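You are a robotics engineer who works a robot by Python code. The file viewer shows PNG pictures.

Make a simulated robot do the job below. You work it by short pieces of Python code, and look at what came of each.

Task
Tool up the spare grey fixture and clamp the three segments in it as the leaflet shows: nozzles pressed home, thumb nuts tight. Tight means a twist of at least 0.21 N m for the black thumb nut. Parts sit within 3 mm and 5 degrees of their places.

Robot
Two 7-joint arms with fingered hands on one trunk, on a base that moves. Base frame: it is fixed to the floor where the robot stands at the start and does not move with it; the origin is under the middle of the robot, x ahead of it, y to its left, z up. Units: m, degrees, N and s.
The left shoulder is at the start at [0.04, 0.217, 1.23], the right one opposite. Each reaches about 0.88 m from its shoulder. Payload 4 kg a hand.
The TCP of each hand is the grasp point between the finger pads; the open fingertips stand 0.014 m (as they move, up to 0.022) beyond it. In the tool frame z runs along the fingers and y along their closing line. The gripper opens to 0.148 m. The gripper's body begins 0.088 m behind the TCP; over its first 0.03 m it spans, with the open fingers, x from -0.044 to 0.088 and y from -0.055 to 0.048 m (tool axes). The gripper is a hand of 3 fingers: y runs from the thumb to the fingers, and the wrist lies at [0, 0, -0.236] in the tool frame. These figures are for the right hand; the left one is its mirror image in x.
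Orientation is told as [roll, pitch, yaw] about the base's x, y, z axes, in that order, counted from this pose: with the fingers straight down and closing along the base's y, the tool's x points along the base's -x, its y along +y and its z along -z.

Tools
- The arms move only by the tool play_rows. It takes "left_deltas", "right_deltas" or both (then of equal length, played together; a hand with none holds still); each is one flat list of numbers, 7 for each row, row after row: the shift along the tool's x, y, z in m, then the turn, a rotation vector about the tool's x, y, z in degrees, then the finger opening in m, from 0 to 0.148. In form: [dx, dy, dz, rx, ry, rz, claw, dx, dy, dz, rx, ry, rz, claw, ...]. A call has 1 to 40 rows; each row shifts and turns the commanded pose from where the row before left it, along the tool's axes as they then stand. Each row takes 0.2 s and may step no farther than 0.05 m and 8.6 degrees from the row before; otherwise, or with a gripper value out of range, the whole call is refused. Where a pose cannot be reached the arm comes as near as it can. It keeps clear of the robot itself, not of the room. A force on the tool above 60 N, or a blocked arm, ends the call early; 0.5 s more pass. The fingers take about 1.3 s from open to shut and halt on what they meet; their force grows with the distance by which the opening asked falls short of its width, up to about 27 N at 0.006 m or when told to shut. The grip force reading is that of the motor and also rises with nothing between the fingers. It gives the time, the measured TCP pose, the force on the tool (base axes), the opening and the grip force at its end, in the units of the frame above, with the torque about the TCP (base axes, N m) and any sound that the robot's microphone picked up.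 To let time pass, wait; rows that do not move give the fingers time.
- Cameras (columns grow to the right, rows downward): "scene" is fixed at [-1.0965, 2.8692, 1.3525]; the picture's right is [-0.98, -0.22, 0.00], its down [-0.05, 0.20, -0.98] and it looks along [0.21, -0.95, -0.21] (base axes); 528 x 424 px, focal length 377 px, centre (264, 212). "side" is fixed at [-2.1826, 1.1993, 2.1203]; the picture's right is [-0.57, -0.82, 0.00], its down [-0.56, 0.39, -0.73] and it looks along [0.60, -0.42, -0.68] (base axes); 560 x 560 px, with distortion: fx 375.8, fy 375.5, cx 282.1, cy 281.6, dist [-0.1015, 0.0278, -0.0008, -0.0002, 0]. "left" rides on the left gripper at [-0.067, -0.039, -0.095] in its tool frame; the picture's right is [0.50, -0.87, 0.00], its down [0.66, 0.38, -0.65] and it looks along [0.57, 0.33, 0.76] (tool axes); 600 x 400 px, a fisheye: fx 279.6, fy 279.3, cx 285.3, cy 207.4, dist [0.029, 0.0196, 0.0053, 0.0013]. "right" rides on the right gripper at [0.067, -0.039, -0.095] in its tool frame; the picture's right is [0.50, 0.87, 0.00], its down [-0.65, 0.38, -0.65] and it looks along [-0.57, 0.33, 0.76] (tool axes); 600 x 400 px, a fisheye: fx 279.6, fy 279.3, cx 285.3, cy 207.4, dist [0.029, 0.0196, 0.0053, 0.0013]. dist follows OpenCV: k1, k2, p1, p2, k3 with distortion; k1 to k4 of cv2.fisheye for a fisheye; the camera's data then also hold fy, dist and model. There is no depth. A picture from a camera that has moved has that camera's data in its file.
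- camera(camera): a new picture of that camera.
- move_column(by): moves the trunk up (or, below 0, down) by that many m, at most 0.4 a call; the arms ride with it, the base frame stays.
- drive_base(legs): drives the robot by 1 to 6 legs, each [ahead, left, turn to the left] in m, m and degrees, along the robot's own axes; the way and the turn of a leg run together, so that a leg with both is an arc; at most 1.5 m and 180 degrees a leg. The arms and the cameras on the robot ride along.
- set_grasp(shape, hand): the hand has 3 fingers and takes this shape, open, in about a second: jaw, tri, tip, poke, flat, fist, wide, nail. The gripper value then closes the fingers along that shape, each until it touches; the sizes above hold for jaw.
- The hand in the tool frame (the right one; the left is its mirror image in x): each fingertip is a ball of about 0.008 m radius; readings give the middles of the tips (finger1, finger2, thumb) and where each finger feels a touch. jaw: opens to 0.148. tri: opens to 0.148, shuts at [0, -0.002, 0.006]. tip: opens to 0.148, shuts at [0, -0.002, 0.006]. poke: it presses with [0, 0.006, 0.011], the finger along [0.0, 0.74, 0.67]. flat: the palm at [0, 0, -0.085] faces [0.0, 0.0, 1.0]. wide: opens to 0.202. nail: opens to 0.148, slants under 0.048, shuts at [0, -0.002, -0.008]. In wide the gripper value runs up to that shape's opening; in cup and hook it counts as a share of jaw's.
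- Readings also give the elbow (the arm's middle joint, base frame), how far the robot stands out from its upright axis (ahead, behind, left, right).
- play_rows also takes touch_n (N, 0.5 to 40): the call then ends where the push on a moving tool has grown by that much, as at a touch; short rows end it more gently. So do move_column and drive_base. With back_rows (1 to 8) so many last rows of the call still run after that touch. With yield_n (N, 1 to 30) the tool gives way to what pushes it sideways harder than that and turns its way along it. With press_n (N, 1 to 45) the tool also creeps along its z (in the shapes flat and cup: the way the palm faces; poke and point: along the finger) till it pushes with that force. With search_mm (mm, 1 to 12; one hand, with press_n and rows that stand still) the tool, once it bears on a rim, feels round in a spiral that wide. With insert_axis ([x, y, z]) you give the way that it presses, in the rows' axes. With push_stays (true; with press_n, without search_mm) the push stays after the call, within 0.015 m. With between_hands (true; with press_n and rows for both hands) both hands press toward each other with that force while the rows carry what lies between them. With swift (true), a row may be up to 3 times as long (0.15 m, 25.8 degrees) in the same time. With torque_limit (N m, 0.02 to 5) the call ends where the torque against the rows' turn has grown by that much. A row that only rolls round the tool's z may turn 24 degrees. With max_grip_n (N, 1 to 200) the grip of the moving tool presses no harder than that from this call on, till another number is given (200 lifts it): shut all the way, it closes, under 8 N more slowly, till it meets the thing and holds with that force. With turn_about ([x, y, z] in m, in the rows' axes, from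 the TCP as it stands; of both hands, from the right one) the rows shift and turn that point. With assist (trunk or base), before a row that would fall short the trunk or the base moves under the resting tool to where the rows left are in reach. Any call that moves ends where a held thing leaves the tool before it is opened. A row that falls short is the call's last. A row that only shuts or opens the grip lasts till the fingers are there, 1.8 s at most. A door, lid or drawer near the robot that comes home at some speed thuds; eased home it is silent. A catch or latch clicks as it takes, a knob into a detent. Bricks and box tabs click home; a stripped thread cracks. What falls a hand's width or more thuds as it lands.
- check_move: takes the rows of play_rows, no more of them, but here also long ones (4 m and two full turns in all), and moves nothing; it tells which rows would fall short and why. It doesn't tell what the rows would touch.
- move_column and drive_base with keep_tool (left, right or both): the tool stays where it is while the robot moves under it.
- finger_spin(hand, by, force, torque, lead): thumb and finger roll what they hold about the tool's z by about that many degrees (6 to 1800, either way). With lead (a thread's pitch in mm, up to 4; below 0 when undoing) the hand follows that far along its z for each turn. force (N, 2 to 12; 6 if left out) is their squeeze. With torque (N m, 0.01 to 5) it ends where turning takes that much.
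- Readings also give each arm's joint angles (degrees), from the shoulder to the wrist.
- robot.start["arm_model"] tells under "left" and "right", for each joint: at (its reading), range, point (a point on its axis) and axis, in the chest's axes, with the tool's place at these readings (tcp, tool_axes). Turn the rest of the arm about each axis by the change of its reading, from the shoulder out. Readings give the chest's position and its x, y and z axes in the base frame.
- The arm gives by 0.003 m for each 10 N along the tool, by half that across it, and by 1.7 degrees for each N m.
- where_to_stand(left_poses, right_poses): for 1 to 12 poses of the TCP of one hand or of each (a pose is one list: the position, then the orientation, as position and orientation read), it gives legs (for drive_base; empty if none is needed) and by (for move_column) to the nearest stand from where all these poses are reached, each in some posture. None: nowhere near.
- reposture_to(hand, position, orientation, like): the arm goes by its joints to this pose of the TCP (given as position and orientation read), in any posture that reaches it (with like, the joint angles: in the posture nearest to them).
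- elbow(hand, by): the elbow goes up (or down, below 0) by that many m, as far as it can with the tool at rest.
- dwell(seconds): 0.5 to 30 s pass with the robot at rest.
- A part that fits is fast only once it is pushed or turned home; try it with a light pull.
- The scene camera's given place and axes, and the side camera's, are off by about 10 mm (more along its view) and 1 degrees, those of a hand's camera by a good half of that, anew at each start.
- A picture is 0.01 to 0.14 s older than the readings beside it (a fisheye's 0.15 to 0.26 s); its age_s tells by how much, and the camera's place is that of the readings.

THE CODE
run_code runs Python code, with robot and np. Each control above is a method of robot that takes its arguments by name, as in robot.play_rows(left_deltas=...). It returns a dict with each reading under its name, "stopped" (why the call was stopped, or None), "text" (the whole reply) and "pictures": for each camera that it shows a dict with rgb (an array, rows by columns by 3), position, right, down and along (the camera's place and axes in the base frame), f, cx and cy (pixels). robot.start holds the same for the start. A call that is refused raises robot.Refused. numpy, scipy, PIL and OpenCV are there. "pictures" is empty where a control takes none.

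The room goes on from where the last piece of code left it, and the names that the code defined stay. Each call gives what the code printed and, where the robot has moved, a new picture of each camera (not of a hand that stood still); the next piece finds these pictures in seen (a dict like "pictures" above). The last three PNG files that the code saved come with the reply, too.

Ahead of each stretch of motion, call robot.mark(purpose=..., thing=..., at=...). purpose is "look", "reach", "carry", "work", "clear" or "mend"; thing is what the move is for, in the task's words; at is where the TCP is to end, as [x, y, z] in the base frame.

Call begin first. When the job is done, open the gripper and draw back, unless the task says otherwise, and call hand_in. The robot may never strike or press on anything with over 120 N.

Request:
begin()

```text
The code runs in /workdir/runs/start0.
time_s: 0.0
left_position: [0.1639, 0.5879, 1.1368]
left_orientation: [-0.1, 0.2, 0.0]
left_wrist_force: [0.4, 0.2, -0.7]
left_ft_torque: [-0.01, -0.01, 0.0]
left_gripper_width: 0.1479
left_gripper_force: 0.1
left_shape: jaw
left_fingertips: [[-0.0715, 0.0414, 0.0054], [0.0715, 0.0416, 0.0063], [-0.0004, -0.0823, 0.0063]]
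left_joint angles: [104.8, 23.6, 68.5, 112.4, 29.3, 122.4, 87.8]
left_elbow: [0.3492, 0.3859, 1.3213]
right_position: [0.3794, 0.0576, 1.1414]
right_orientation: [-0.1, 0.1, 0.0]
right_wrist_force: [0.5, 0.4, -0.2]
right_ft_torque: [0.02, 0.0, -0.02]
right_gripper_width: 0.1479
right_gripper_force: 0.0
right_shape: jaw
right_fingertips: [[0.0712, 0.0407, 0.0063], [-0.0714, 0.0405, 0.0057], [0.0, -0.0818, 0.0064]]
right_joint angles: [109.8, 5.8, -84.7, 102.2, -106.6, 113.4, 150.6]
right_elbow: [0.3834, -0.2246, 1.3572]
trunk travel left (down, up): [-0.4, 0.106]
robot x, y, heading: [0.0013, 0.0001, 0.2]
stands out: [0.463, 0.276, 0.644, 0.284]
chest position: [0.0056, 0.0029, 1.2288]
chest axes: [[1.0, 0.0, -0.004], [0.0, 1.0, -0.0019], [0.004, 0.0019, 1.0]]
at 0 s; pictures: scene, right, left, side
```

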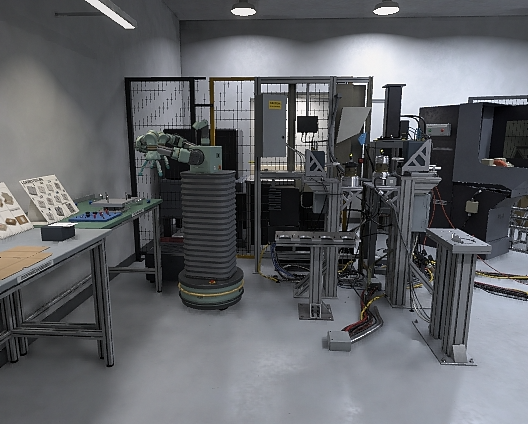

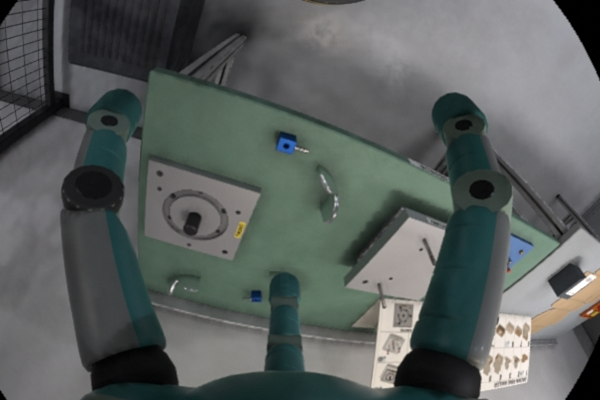

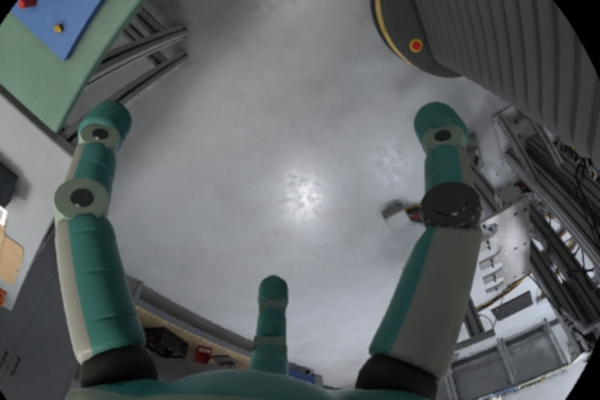

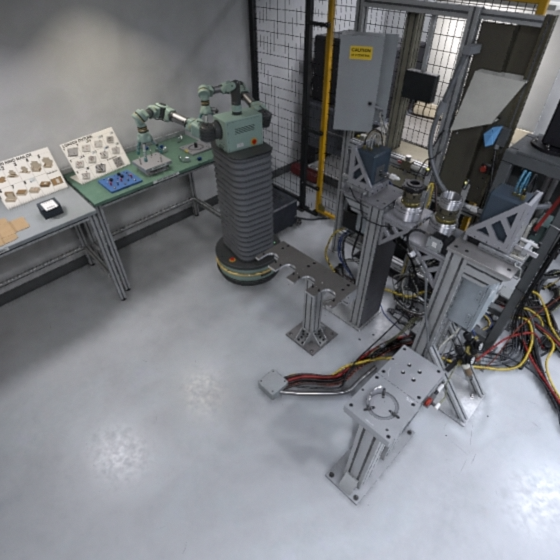

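```python
import os, json
from PIL import Image
print(os.getcwd(), os.listdir('.'))
S=robot.start
print([k for k in S.keys()])
for k,p in S['pictures'].items():
    print(k, {a:(b if a!='rgb' else b.shape) for a,b in p.items()})
print(S['arm_model'])
def crop(rgb,box,s,name):
    im=Image.fromarray(rgb).crop(box)
    im=im.resize((int(im.width*s),int(im.height*s)),Image.LANCZOS); im.save(name)
crop(S['pictures']['right']['rgb'],(100,50,600,400),3,'a.png')
crop(S['pictures']['side']['rgb'],(0,90,240,250),6,'b.png')
crop(S['pictures']['scene']['rgb'],(0,120,200,290),7,'c.png')
```

```text
/workdir/runs/start0 ['now.json', '.link', '.new', '.mark', '.shown', 'printed.txt', 'pics']
['stopped', 'text', 'time_s', 'left_position', 'left_orientation', 'left_wrist_force', 'left_ft_torque', 'left_gripper_width', 'left_gripper_force', 'left_shape', 'left_fingertips', 'left_joint angles', 'left_elbow', 'right_position', 'right_orientation', 'right_wrist_force', 'right_ft_torque', 'right_gripper_width', 'right_gripper_force', 'right_shape', 'right_fingertips', 'right_joint angles', 'right_elbow', 'trunk travel left (down, up)', 'robot x, y, heading', 'stands out', 'chest position', 'chest axes', 'pictures', 'arm_model']
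scene {'position': array([-1.0965,  2.8692,  1.3525]), 'right': array([-0.9759, -0.2181,  0.    ]), 'down': array([-0.0452,  0.2024, -0.9783]), 'along': array([ 0.2134, -0.9547, -0.2074]), 'f': 376.6, 'cx': 264.0, 'cy': 212.0, 'age_s': 0.025, 'rgb': (424, 528, 3)}
right {'position': array([0.3131, 0.0176, 1.236 ]), 'right': array([-5.001e-01,  8.660e-01, -8.000e-04]), 'down': array([0.6558, 0.3793, 0.6527]), 'along': array([ 0.5656,  0.3259, -0.7576]), 'f': 279.6, 'cx': 285.3, 'cy': 207.4, 'fy': 279.3, 'dist': array([0.029 , 0.0196, 0.0053, 0.0013]), 'model': 'fisheye', 'age_s': 0.247, 'rgb': (400, 600, 3)}
left {'position': array([0.2323, 0.5499, 1.2301]), 'right': array([-0.5002, -0.8659,  0.0013]), 'down': array([-0.6549,  0.3793,  0.6536]), 'along': array([-0.5664,  0.326 , -0.7569]), 'f': 279.6, 'cx': 285.3, 'cy': 207.4, 'fy': 279.3, 'dist': array([0.029 , 0.0196, 0.0053, 0.0013]), 'model': 'fisheye', 'age_s': 0.155, 'rgb': (400, 600, 3)}
side {'position': array([-2.1826,  1.1993,  2.1203]), 'right': array([-0.571, -0.821,  0.   ]), 'down': array([-0.5566,  0.3871, -0.735 ]), 'along': array([ 0.6034, -0.4197, -0.678 ]), 'f': 375.8, 'cx': 282.1, 'cy': 281.6, 'fy': 375.5, 'dist': array([-0.1015,  0.0278, -0.0008, -0.0002,  0.    ]), 'model': 'radial', 'age_s': 0.029, 'rgb': (560, 560, 3)}
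{'left': {'at': [104.84, 23.58, 68.54, 112.38, 29.28, 122.35, 87.82], 'range': [[-66.0, 170.0], [-23.0, 147.0], [-147.0, 147.0], [2.0, 144.0], [-164.0, 164.0], [-164.0, 164.0], [-172.0, 172.0]], 'point': [[0.0351, 0.144, 0.0012], [0.0351, 0.2142, 0.0014], [0.132, 0.2579, 0.0276], [0.3446, 0.3857, 0.0965], [0.2967, 0.4631, 0.1192], [0.1536, 0.5833, 0.1471], [0.154, 0.5834, 0.0921]], 'axis': [[0.0, -1.0, -0.0019], [-0.2601, -0.0019, 0.9656], [-0.885, -0.3995, -0.2391], [-0.1008, -0.3371, 0.9361], [0.7573, -0.6361, -0.1476], [0.0294, -0.8667, 0.4979], [-0.007, -0.0028, 1.0]], 'slides': [False, False, False, False, False, False, False], 'tcp': [0.1553, 0.584, -0.0886], 'tool_axes': [[-1.0, 0.0001, -0.007], [0.0001, 1.0, 0.0028], [0.007, 0.0028, -1.0]]}, 'right': {'at': [109.82, 5.76, -84.66, 102.17, -106.61, 113.36, 150.56], 'range': [[-66.0, 170.0], [-23.0, 147.0], [-147.0, 147.0], [2.0, 144.0], [-164.0, 164.0], [-164.0, 164.0], [-172.0, 172.0]], 'point': [[0.0351, -0.1488, 0.0007], [0.0351, -0.219, 0.0005], [0.1375, -0.23, 0.0379], [0.3783, -0.2261, 0.1287], [0.394, -0.1348, 0.1439], [0.3683, 0.0521, 0.1532], [0.3687, 0.0522, 0.0982]], 'axis': [[0.0, -1.0, -0.0019], [0.3428, 0.0018, -0.9394], [0.9347, -0.1011, 0.3408], [-0.3501, -0.0944, 0.932], [-0.1364, 0.9894, 0.049], [-0.7506, 0.427, -0.5043], [0.0071, 0.0029, -1.0]], 'slides': [False, False, False, False, False, False, False], 'tcp': [0.3699, 0.0527, -0.0825], 'tool_axes': [[-1.0, -0.0001, -0.0071], [-0.0001, 1.0, 0.0029], [0.0071, 0.0029, -1.0]]}}
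at 0 s; pictures: a.png, b.png, c.png
```

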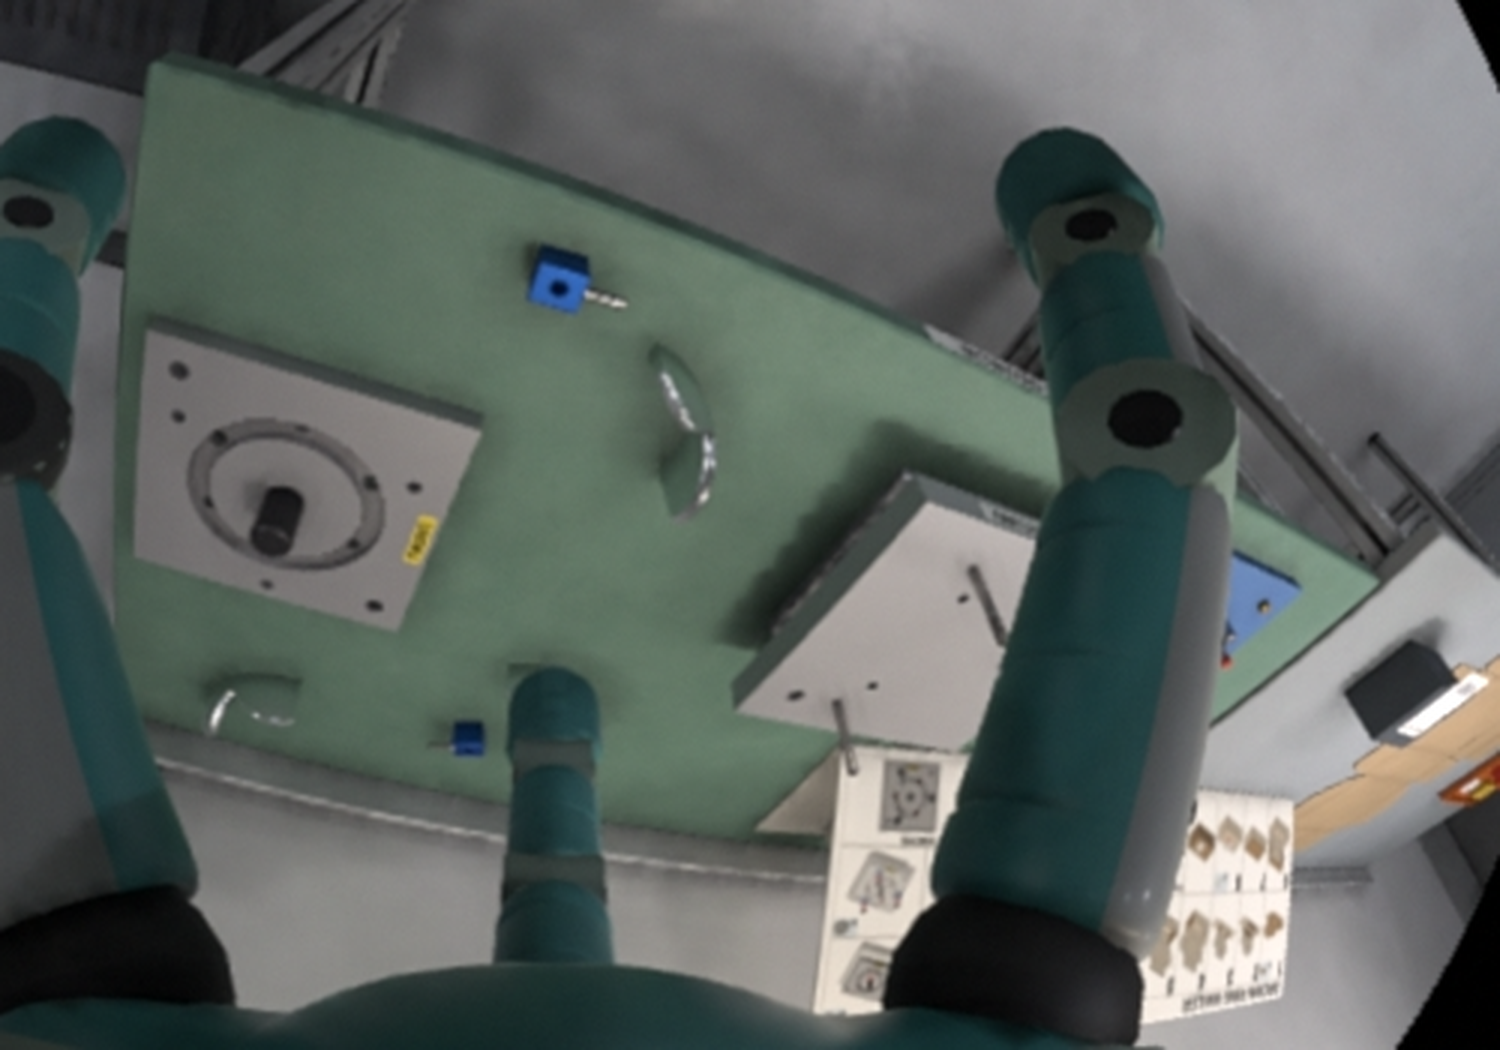

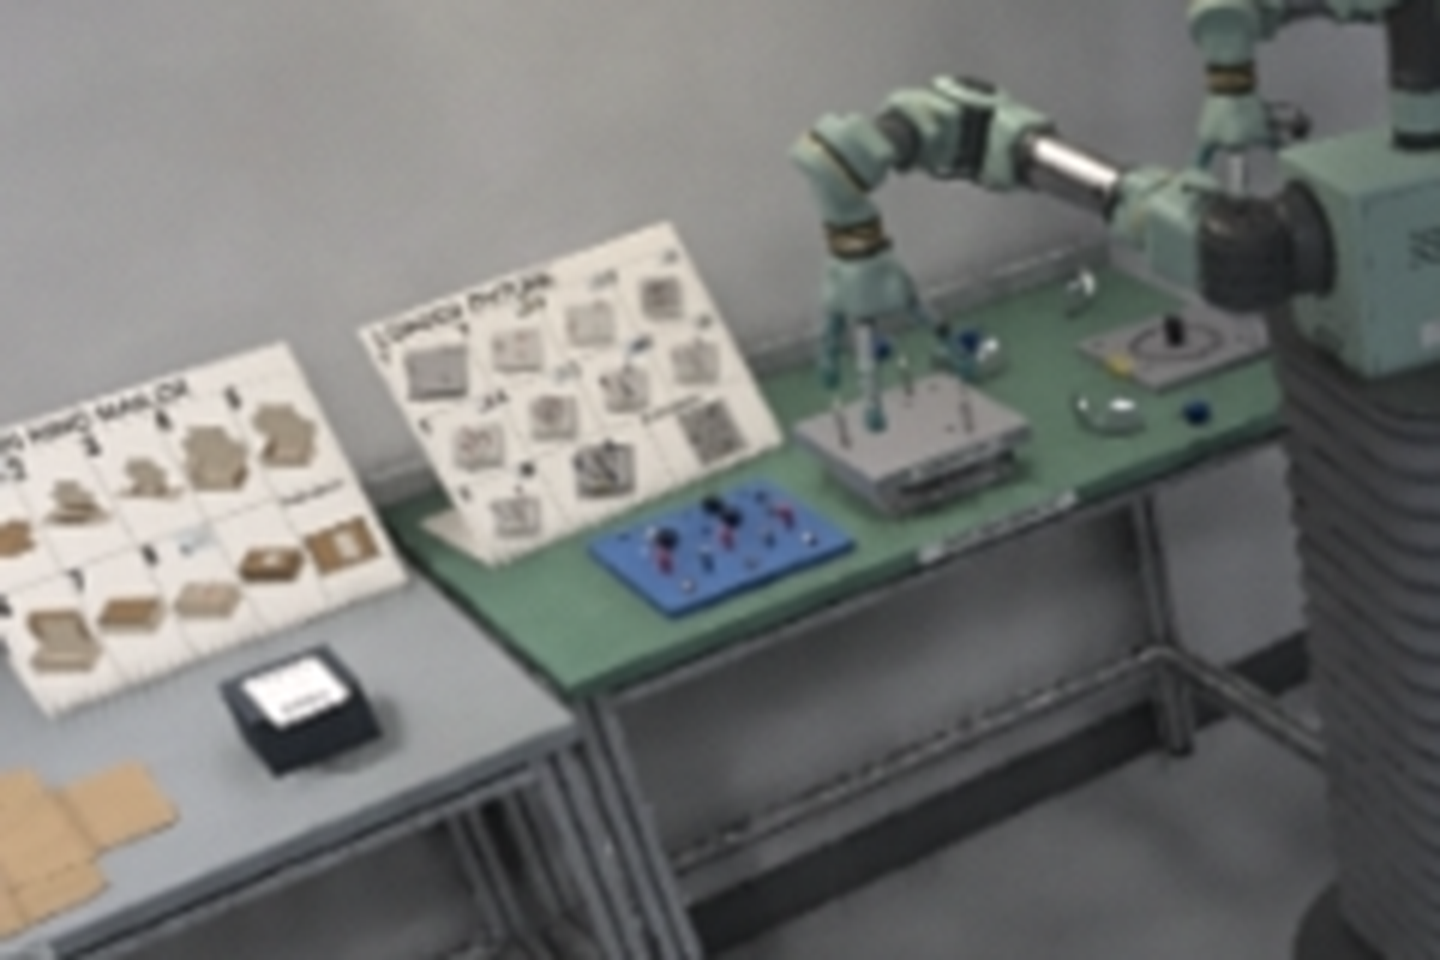

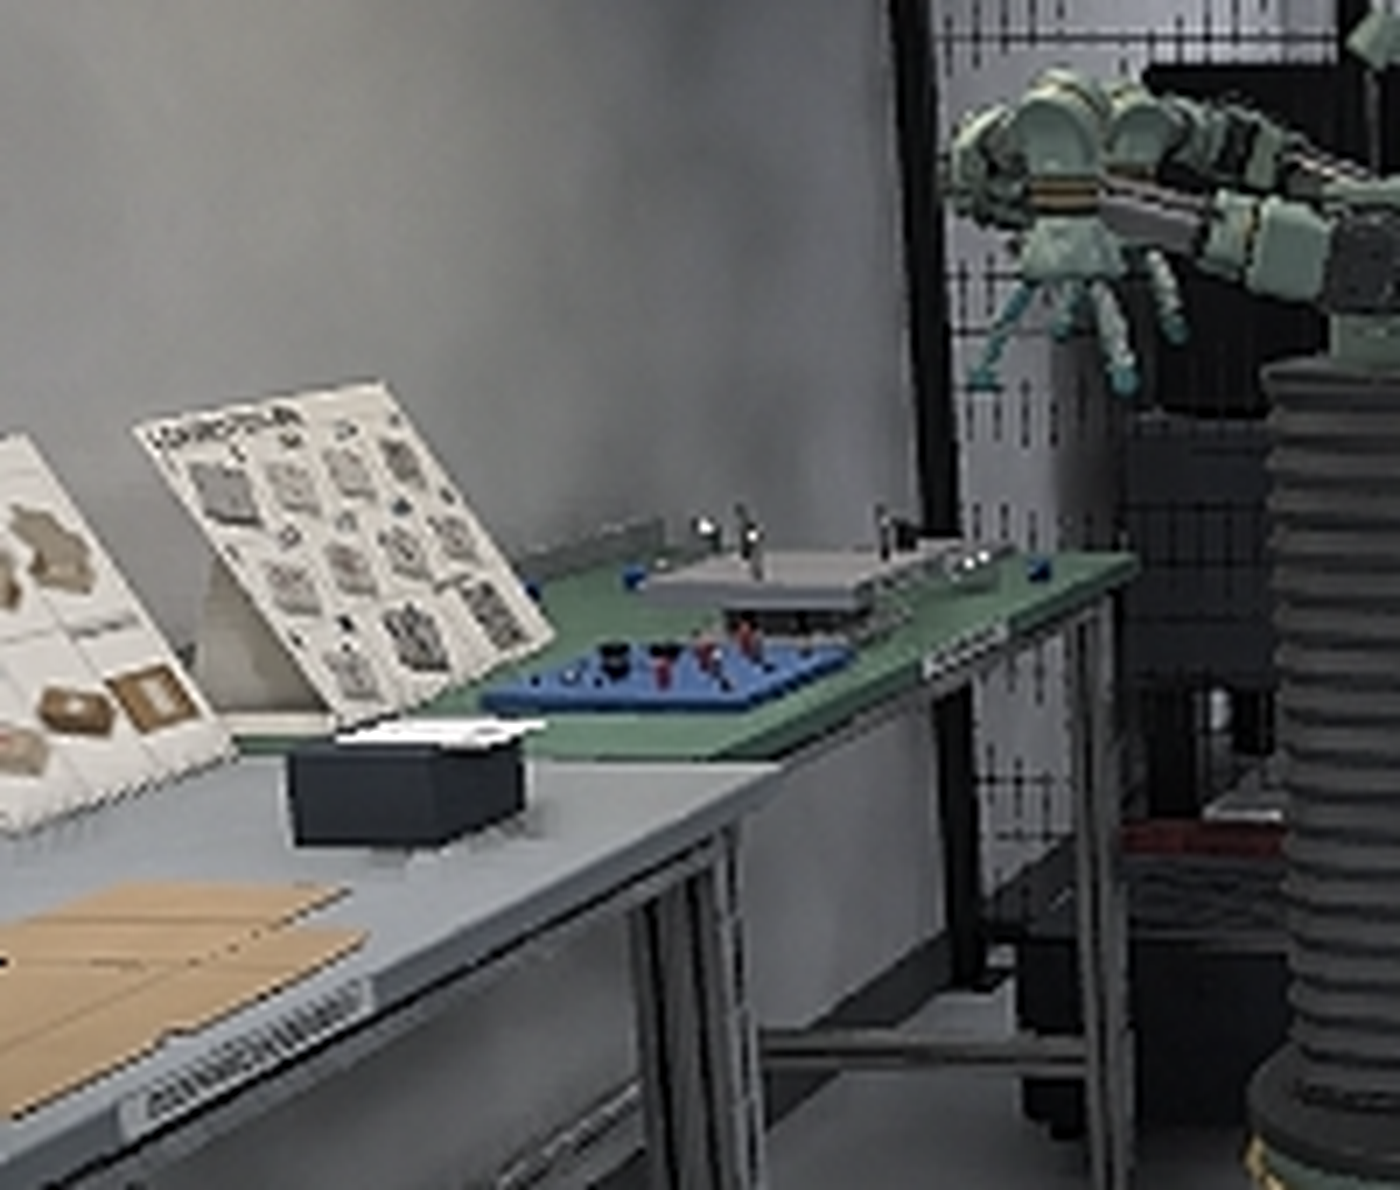

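```python
import cv2
from scipy.spatial.transform import Rotation as Rot
from scipy.optimize import least_squares
np.set_printoptions(precision=4,suppress=True,linewidth=160)
def Kmat(p): return np.array([[p['f'],0,p['cx']],[0,p.get('fy',p['f']),p['cy']],[0,0,1.]])
def Rc(p): return np.array([p['right'],p['down'],p['along']]).T   # cam->base
def ray(p,uv):
    uv=np.array(uv,float).reshape(-1,1,2)
    m=p.get('model')
    if m=='fisheye':
        x=(uv[:,0,0]-p['cx'])/p['f']; y=(uv[:,0,1]-p['cy'])/p['fy']
        td=np.hypot(x,y); th=td.copy(); k=p['dist']
        for i in range(20):
            f=th*(1+k[0]*th**2+k[1]*th**4+k[2]*th**6+k[3]*th**8)-td
            df=1+3*k[0]*th**2+5*k[1]*th**4+7*k[2]*th**6+9*k[3]*th**8
            th-=f/df
        s=np.sin(th)/np.maximum(td,1e-9)
        d=np.stack([x*s,y*s,np.cos(th)],1)
    else:
        dist=p.get('dist',np.zeros(5))
        n=cv2.undistortPoints(uv,Kmat(p),np.array(dist,float))[:,0,:]
        d=np.c_[n,np.ones(len(n))]
    d=d@Rc(p).T; d/=np.linalg.norm(d,axis=1)[:,None]
    return d[0] if len(d)==1 else d
def proj(p,X):
    X=np.array(X,float); one=X.ndim==1; X=X.reshape(-1,3)
    c=(X-p['position'])@Rc(p)
    if p.get('model')=='fisheye':
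        r=np.hypot(c[:,0],c[:,1]); th=np.arctan2(r,c[:,2]); k=p['dist']
        td=th*(1+k[0]*th**2+k[1]*th**4+k[2]*th**6+k[3]*th**8)
        s=td/np.maximum(r,1e-12)
        uv=np.c_[p['cx']+p['f']*c[:,0]*s,p['cy']+p['fy']*c[:,1]*s]
    else:
        dist=np.array(p.get('dist',np.zeros(5)),float)
        uv=cv2.projectPoints(c.reshape(-1,1,3),np.zeros(3),np.zeros(3),Kmat(p),dist)[0][:,0,:]
    return uv[0] if one else uv
def onz(p,uv,z):
    d=ray(p,uv)
    if d.ndim==1: return p['position']+d*(z-p['position'][2])/d[2]
    return p['position']+d*((z-p['position'][2])/d[:,2])[:,None]
def tri(obs):
    A=np.zeros((3,3)); b=np.zeros(3)
    for p,uv in obs:
        d=ray(p,uv); M=np.eye(3)-np.outer(d,d); A+=M; b+=M@p['position']
    X=np.linalg.solve(A,b)
    return X,[float(np.round(np.linalg.norm(proj(p,X)-uv),1)) for p,uv in obs]
P0=S['pictures']
sd=lambda x,y:(P0['side'],(x/6,90+y/6)); sc=lambda x,y:(P0['scene'],(x/7,120+y/7)); rt=lambda x,y:(P0['right'],(100+x/3,50+y/3))
print('leaf TL',tri([sd(358,330),sc(133,427)]))
print('leaf TR',tri([sd(668,222),sc(380,381)]))
print('leaf BR',tri([sd(782,441),sc(553,637),rt(838,748)]))
print('leaf BL',tri([sd(497,565),sc(335,722)]))
print('table near left',tri([sd(572,688),rt(1378,580)]))
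print('table near right',tri([sc(1135,555),rt(152,66)]))
print('blue nozzle',tri([sd(1197,410),sc(1038,570),rt(558,288)]))
print('fix corner nr',tri([sd(1030,424),rt(918,505)]))
print('fix corner fr',tri([sd(950,375),rt(738,712)]))
print('tray',tri([sd(668,612),rt(1298,588)]))
```

```text
leaf TL (array([0.784 , 1.0477, 1.0904]), [2.9, 3.3])
leaf TR (array([0.8993, 0.6441, 1.0858]), [3.1, 3.3])
leaf BR (array([0.7737, 0.6013, 0.8261]), [1.9, 3.9, 4.2])
leaf BL (array([0.6597, 1.0023, 0.826 ]), [1.5, 1.8])
table near left (array([0.3103, 0.9997, 0.8351]), [0.5, 1.0])
table near right (array([ 0.5044, -0.1378,  0.7723]), [0.6, 2.8])
blue nozzle (array([0.4995, 0.125 , 0.8243]), [3.3, 3.6, 2.9])
fix corner nr (array([0.4823, 0.3595, 0.9006]), [0.4, 1.5])
fix corner fr (array([0.6928, 0.3897, 0.904 ]), [0.2, 0.7])
tray (array([0.3772, 0.8635, 0.8504]), [0.3, 0.6])
at 0 s; pictures: none, as the robot has not moved
```

```python
from PIL import ImageDraw
def topview(p,z,x0,x1,y0,y1,res,name=None,grid=0.05):
    # image: up = +x, left = +y
    xs=np.arange(x1,x0,-res); ys=np.arange(y1,y0,-res)
    X,Y=np.meshgrid(xs,ys,indexing='ij')
    uv=proj(p,np.c_[X.ravel(),Y.ravel(),np.full(X.size,z)]).reshape(*X.shape,2).astype(np.float32)
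    im=cv2.remap(p['rgb'],uv[...,0],uv[...,1],cv2.INTER_CUBIC)
    im=Image.fromarray(im); d=ImageDraw.Draw(im)
    if grid:
        for x in np.arange(np.ceil(x0/grid)*grid,x1,grid):
            r=(x1-x)/res; d.line([(0,r),(12,r)],fill=(255,255,0)); d.text((14,r-5),'%.3f'%x,fill=(255,255,0))
            for y in np.arange(np.ceil(y0/grid)*grid,y1,grid):
                c=(y1-y)/res; d.ellipse([c-1,r-1,c+1,r+1],fill=(255,255,0))
        for y in np.arange(np.ceil(y0/grid)*grid,y1,grid):
            c=(y1-y)/res; d.line([(c,0),(c,12)],fill=(255,255,0)); d.text((c-12,14),'%.3f'%y,fill=(255,255,0))
    if name: im.save(name)
    return im
topview(P0['right'],0.82,0.2,1.15,-0.3,1.1,0.001,'a.png',0.1)
topview(P0['side'],0.82,0.2,1.15,-0.3,1.1,0.001,'b.png',0.1)
crop(P0['left']['rgb'],(0,0,200,200),5,'c.png')
```

```text
at 0 s; pictures: a.png, b.png, c.png
```

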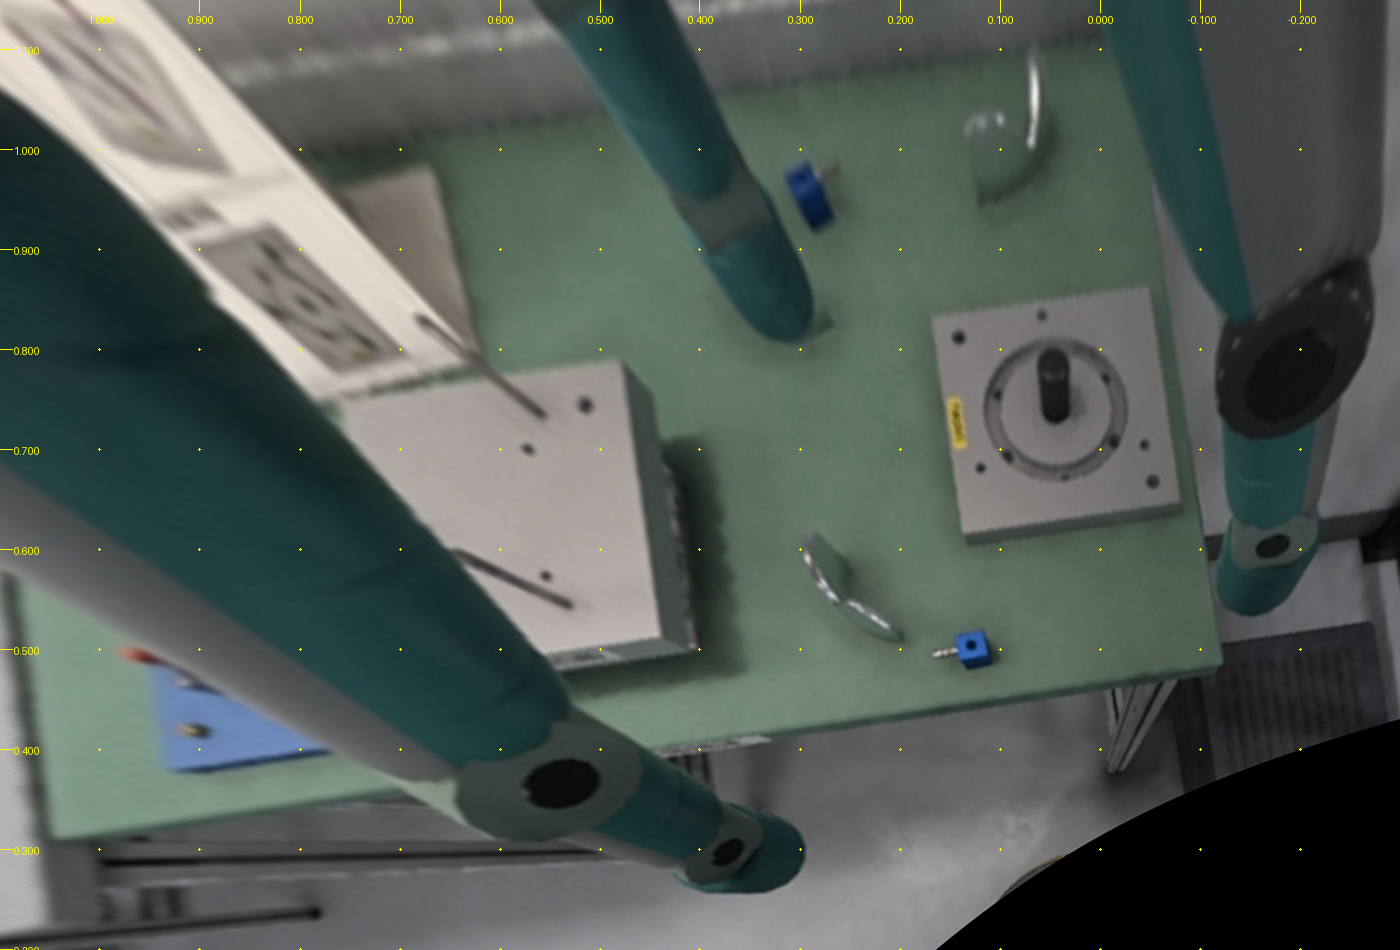

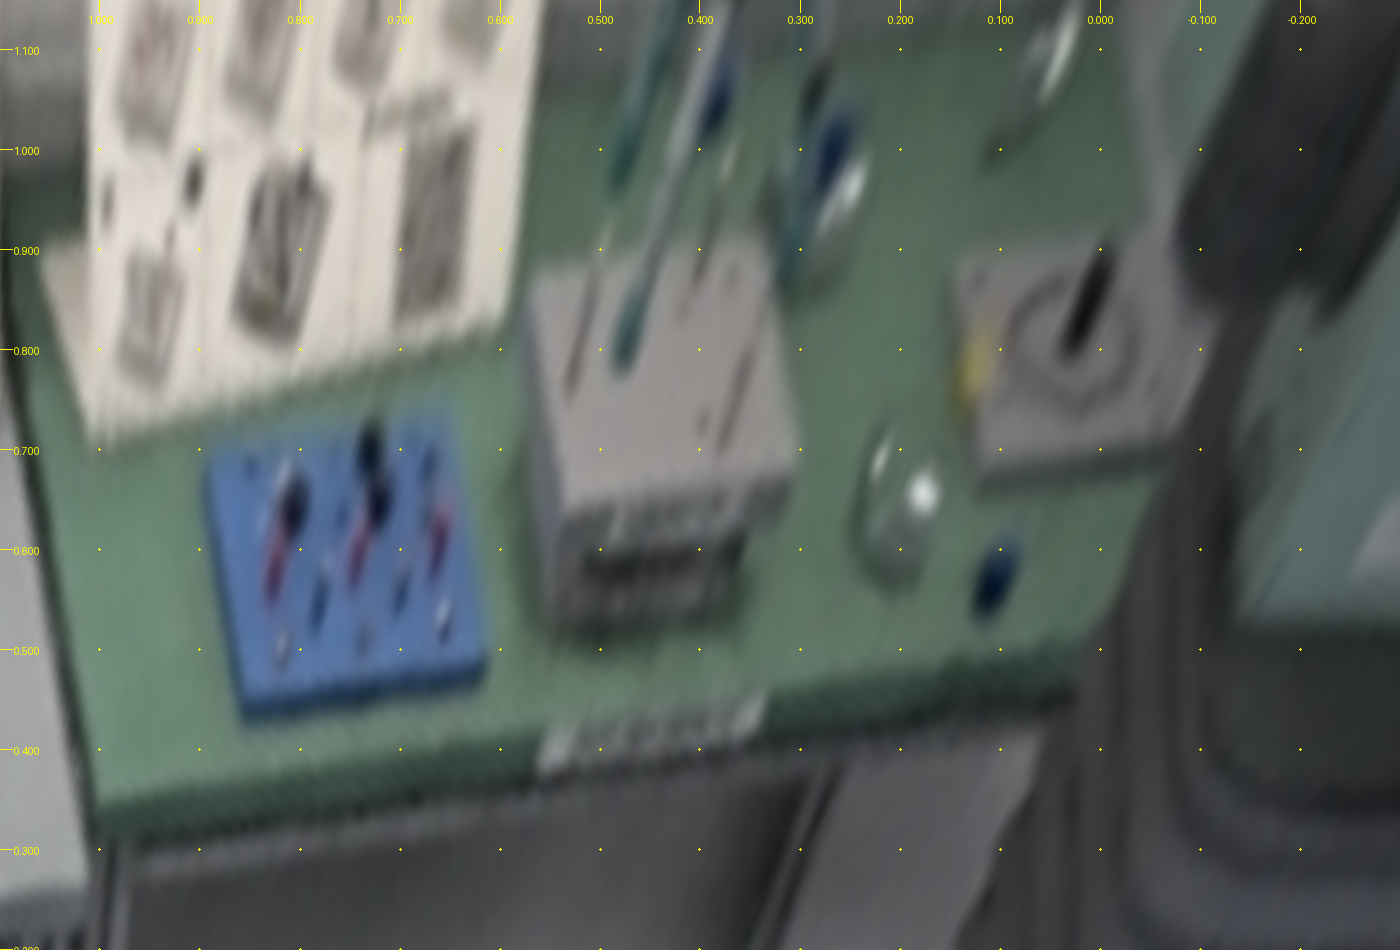

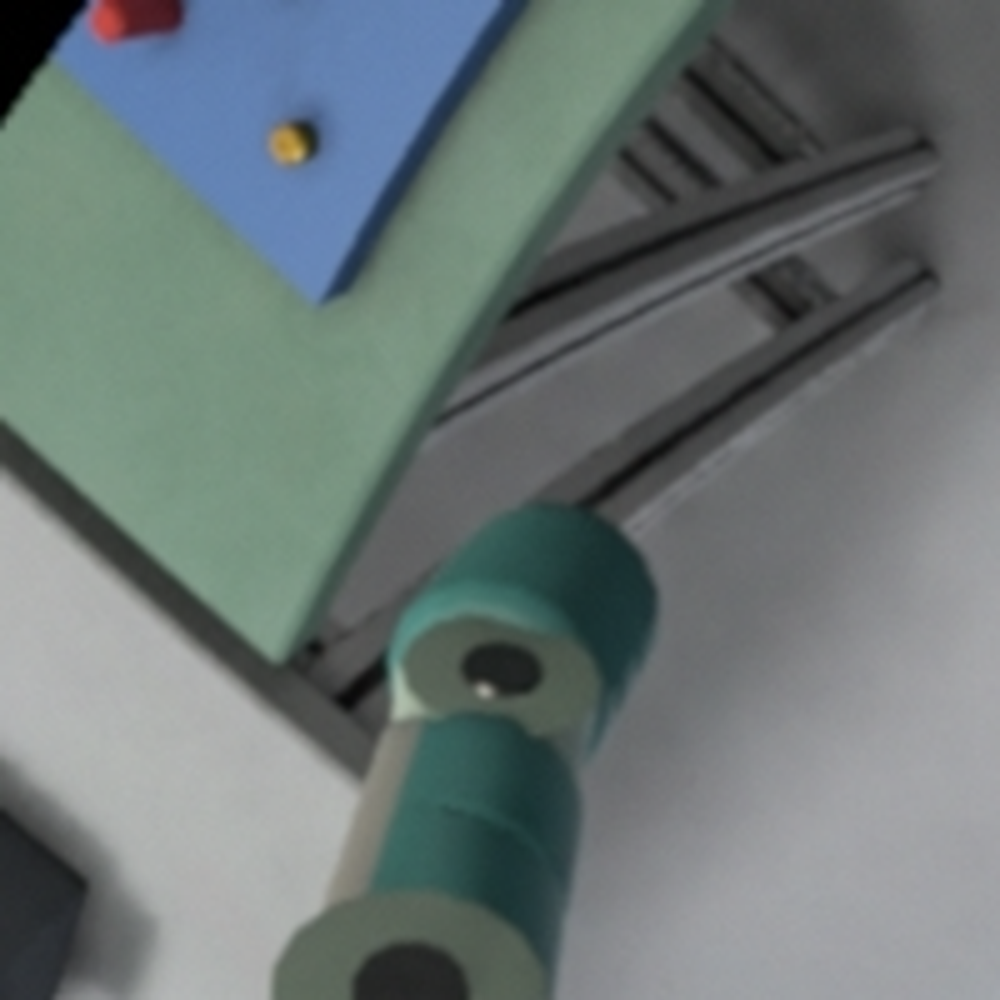

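```python
lf=lambda x,y:(P0['left'],(x/5,y/5))
print('tray corner',tri([lf(316,304),rt(1298,588)]))
print('tray corner',tri([lf(316,304),rt(1298,588),sd(668,607),sc(742,697)]))
print('table corner',tri([lf(278,660),rt(1378,580)]))
print('table corner',tri([lf(278,660),rt(1378,580),sd(572,688)]))
print('brass',tri([lf(290,143),rt(1263,606)]))
crop(P0['side']['rgb'],(200,200,400,380),5,'a.png')
crop(P0['scene']['rgb'],(170,200,400,360),5,'b.png')
R0=np.diag([-1.,1,-1])
def Rm(o): return Rot.from_euler('xyz',o,degrees=True).as_matrix()@R0
def ori(R): return Rot.from_matrix(R@R0.T).as_euler('xyz',degrees=True)
last=dict(S)
def pose(h): return np.array(last[h+'_position']),Rm(last[h+'_orientation'])
print(S['text'])
```

```text
tray corner (array([0.3734, 0.8599, 0.8488]), [2.0, 1.1])
tray corner (array([0.3717, 0.862 , 0.8425]), [0.9, 2.8, 2.5, 4.1])
table corner (array([0.3093, 0.9884, 0.8416]), [1.4, 0.8])
table corner (array([0.3096, 0.9987, 0.8343]), [1.4, 1.4, 0.3])
brass (array([0.4073, 0.8221, 0.8584]), [1.8, 1.0])
time_s: 0.0
left_position: [0.1639, 0.5879, 1.1368]
left_orientation: [-0.1, 0.2, 0.0]
left_wrist_force: [0.4, 0.2, -0.7]
left_ft_torque: [-0.01, -0.01, 0.0]
left_gripper_width: 0.1479
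left_gripper_force: 0.1
left_shape: jaw
left_fingertips: [[-0.0715, 0.0414, 0.0054], [0.0715, 0.0416, 0.0063], [-0.0004, -0.0823, 0.0063]]
left_joint angles: [104.8, 23.6, 68.5, 112.4, 29.3, 122.4, 87.8]
left_elbow: [0.3492, 0.3859, 1.3213]
right_position: [0.3794, 0.0576, 1.1414]
right_orientation: [-0.1, 0.1, 0.0]
right_wrist_force: [0.5, 0.4, -0.2]
right_ft_torque: [0.02, 0.0, -0.02]
right_gripper_width: 0.1479
right_gripper_force: 0.0
right_shape: jaw
right_fingertips: [[0.0712, 0.0407, 0.0063], [-0.0714, 0.0405, 0.0057], [0.0, -0.0818, 0.0064]]
right_joint angles: [109.8, 5.8, -84.7, 102.2, -106.6, 113.4, 150.6]
right_elbow: [0.3834, -0.2246, 1.3572]
trunk travel left (down, up): [-0.4, 0.106]
robot x, y, heading: [0.0013, 0.0001, 0.2]
stands out: [0.463, 0.276, 0.644, 0.284]
chest position: [0.0056, 0.0029, 1.2288]
chest axes: [[1.0, 0.0, -0.004], [0.0, 1.0, -0.0019], [0.004, 0.0019, 1.0]]
at 0 s; pictures: a.png, b.png
```

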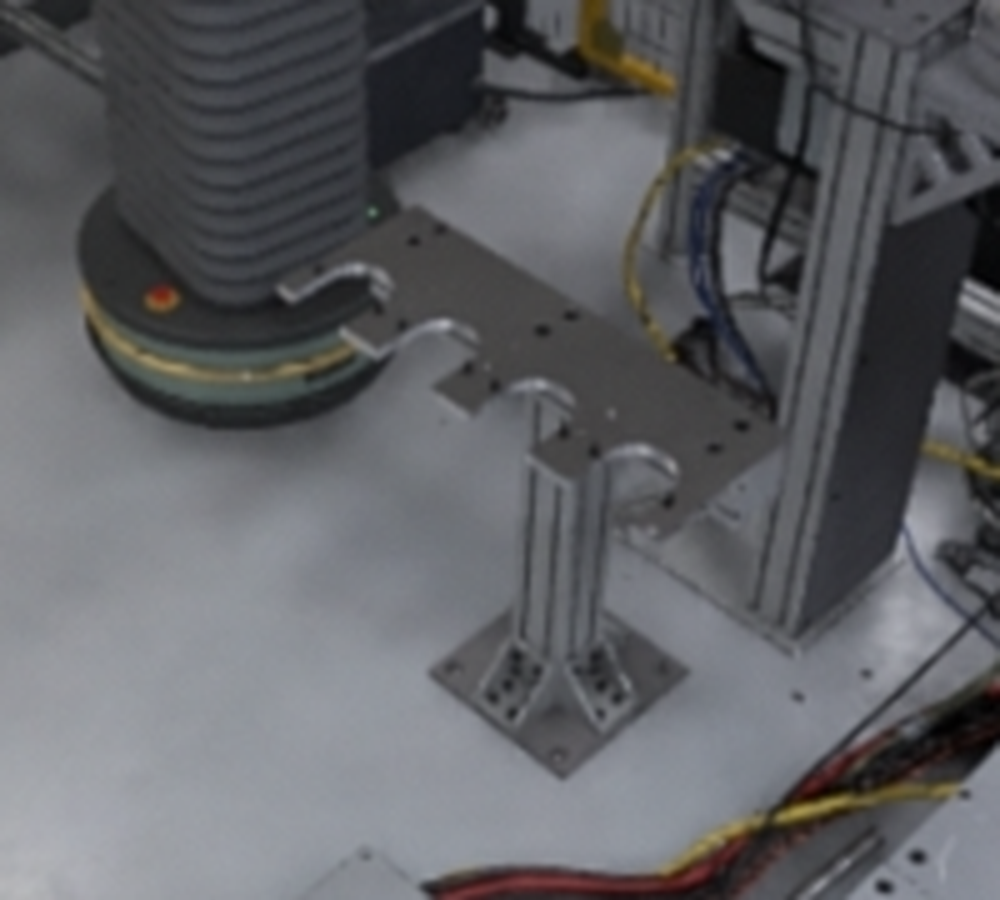

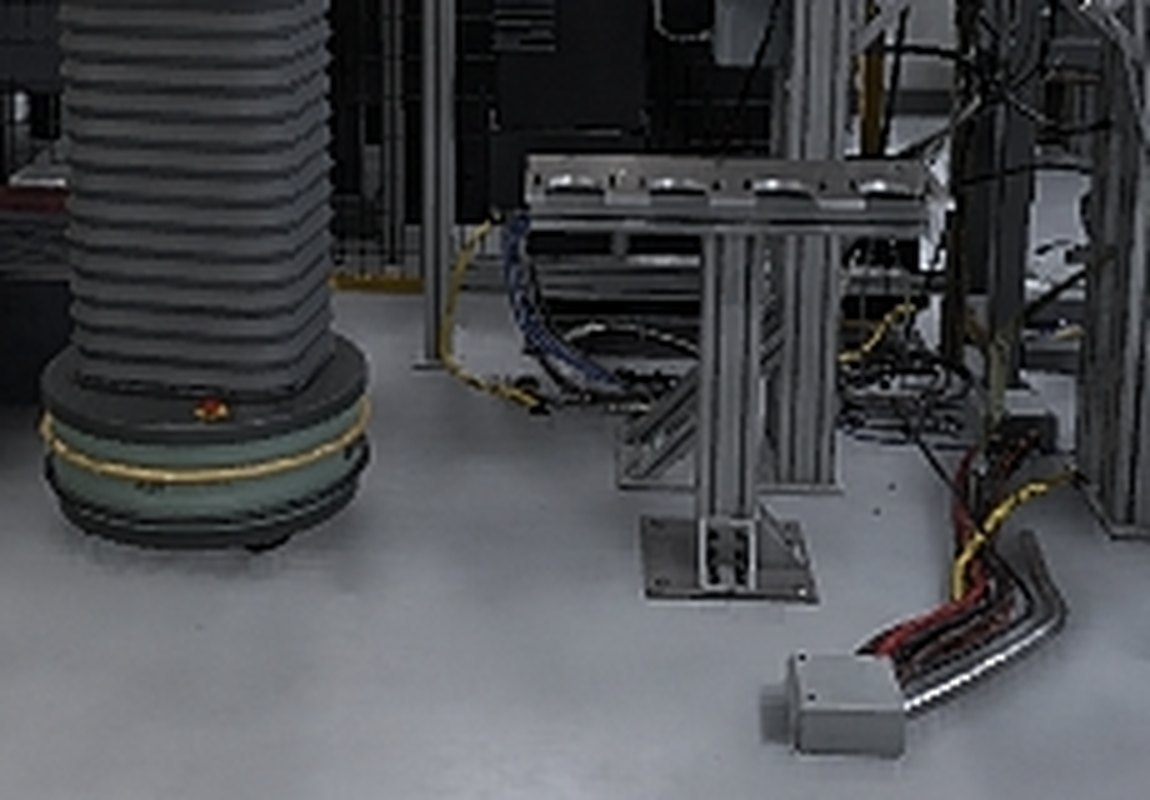

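```python
LOG=[]   # all hand pictures with the readings
def keep(r,tag=''):
    global last
    last={**last,**{k:v for k,v in r.items() if k!='pictures'}}
    return r
def snap(h,tag=''):
    r=robot.camera(camera=h)
    p=dict(r['pictures'][h]); p['tag']=tag; p['hand']=h
    if h in('left','right'):
        p['tcp']=np.array(last[h+'_position']); p['R']=Rm(last[h+'_orientation']); p['tips']=last.get(h+'_fingertips')
    LOG.append(p); return p
for h in('left','right'):
    p=dict(P0[h]); p.update(tag='start',hand=h,tcp=np.array(S[h+'_position']),R=Rm(S[h+'_orientation']),tips=S[h+'_fingertips']); LOG.append(p)
robot.mark(purpose='reach',thing='the bench with the spare grey fixture and the leaflet',at=[0.46,0.41,1.14])
r=keep(robot.drive_base(legs=[[0.115,0.29,8.3]]))
print(r['text'])
print(r['pictures'].keys())
```

```text
time_s: 3.1
left_position: [0.1753, 0.9036, 1.1371]
left_orientation: [-0.1, 0.1, 7.9]
left_wrist_force: [0.6, -0.4, 0.1]
left_ft_torque: [-0.02, 0.0, 0.02]
left_gripper_width: 0.1479
left_gripper_force: 0.1
left_shape: jaw
left_fingertips: [[-0.0715, 0.0414, 0.0054], [0.0715, 0.0416, 0.0063], [-0.0004, -0.0823, 0.0063]]
left_joint angles: [104.9, 23.5, 68.5, 112.4, 29.1, 122.4, 87.9]
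left_elbow: [0.3859, 0.7342, 1.323]
right_position: [0.4607, 0.406, 1.144]
right_orientation: [0.0, 0.1, 7.9]
right_wrist_force: [-0.8, -0.1, 0.0]
right_ft_torque: [0.0, -0.01, 0.0]
right_gripper_width: 0.1479
right_gripper_force: 0.0
right_shape: jaw
right_fingertips: [[0.0712, 0.0407, 0.0063], [-0.0714, 0.0405, 0.0057], [0.0, -0.0818, 0.0064]]
right_joint angles: [109.8, 5.8, -84.7, 102.2, -106.6, 113.4, 150.5]
right_elbow: [0.504, 0.1317, 1.3576]
trunk travel left (down, up): [-0.4, 0.106]
robot x, y, heading: [0.0946, 0.2994, 7.9]
stands out: [0.462, 0.276, 0.643, 0.284]
chest position: [0.0987, 0.3014, 1.2291]
chest axes: [[0.9904, 0.1383, -0.0038], [-0.1383, 0.9904, -0.0013], [0.0036, 0.0018, 1.0]]
dict_keys([])
at 3 s; pictures: scene, right, left, side
```

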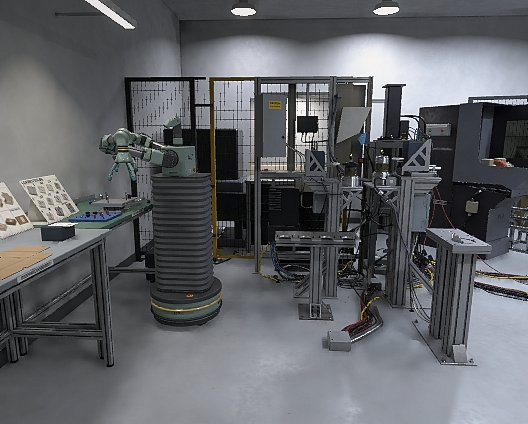

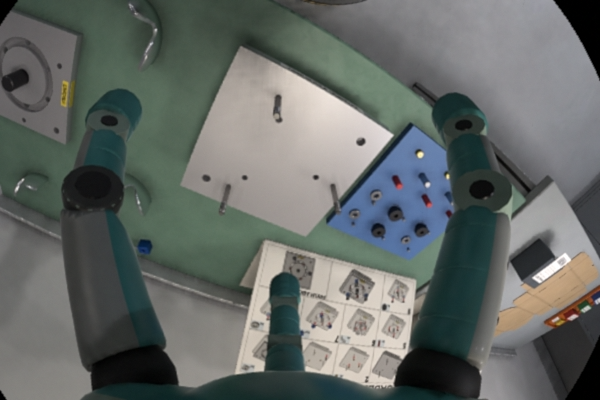

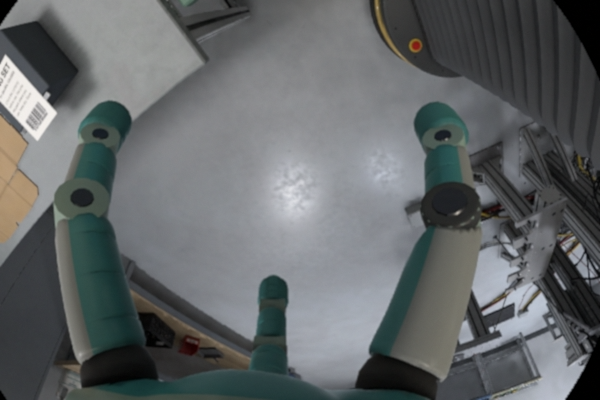

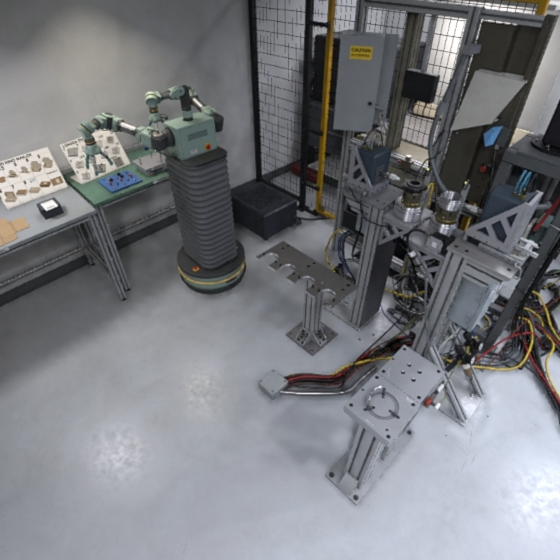

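```python
p1=snap('right','stand1'); 
p1b=robot.camera(camera='right')['pictures']['right']
print(np.abs(p1['rgb'].astype(float)-p1b['rgb']).mean())
crop(p1['rgb'],(160,30,480,270),4.5,'a.png')
im=Image.fromarray(p1['rgb']).crop((220,230,440,400)).rotate(180).resize((1320,1020),Image.LANCZOS); im.save('b.png')
crop(p1['rgb'],(0,0,200,280),4,'c.png')
```

```text
3.620715277777778
at 3 s; pictures: a.png, b.png, c.png
```

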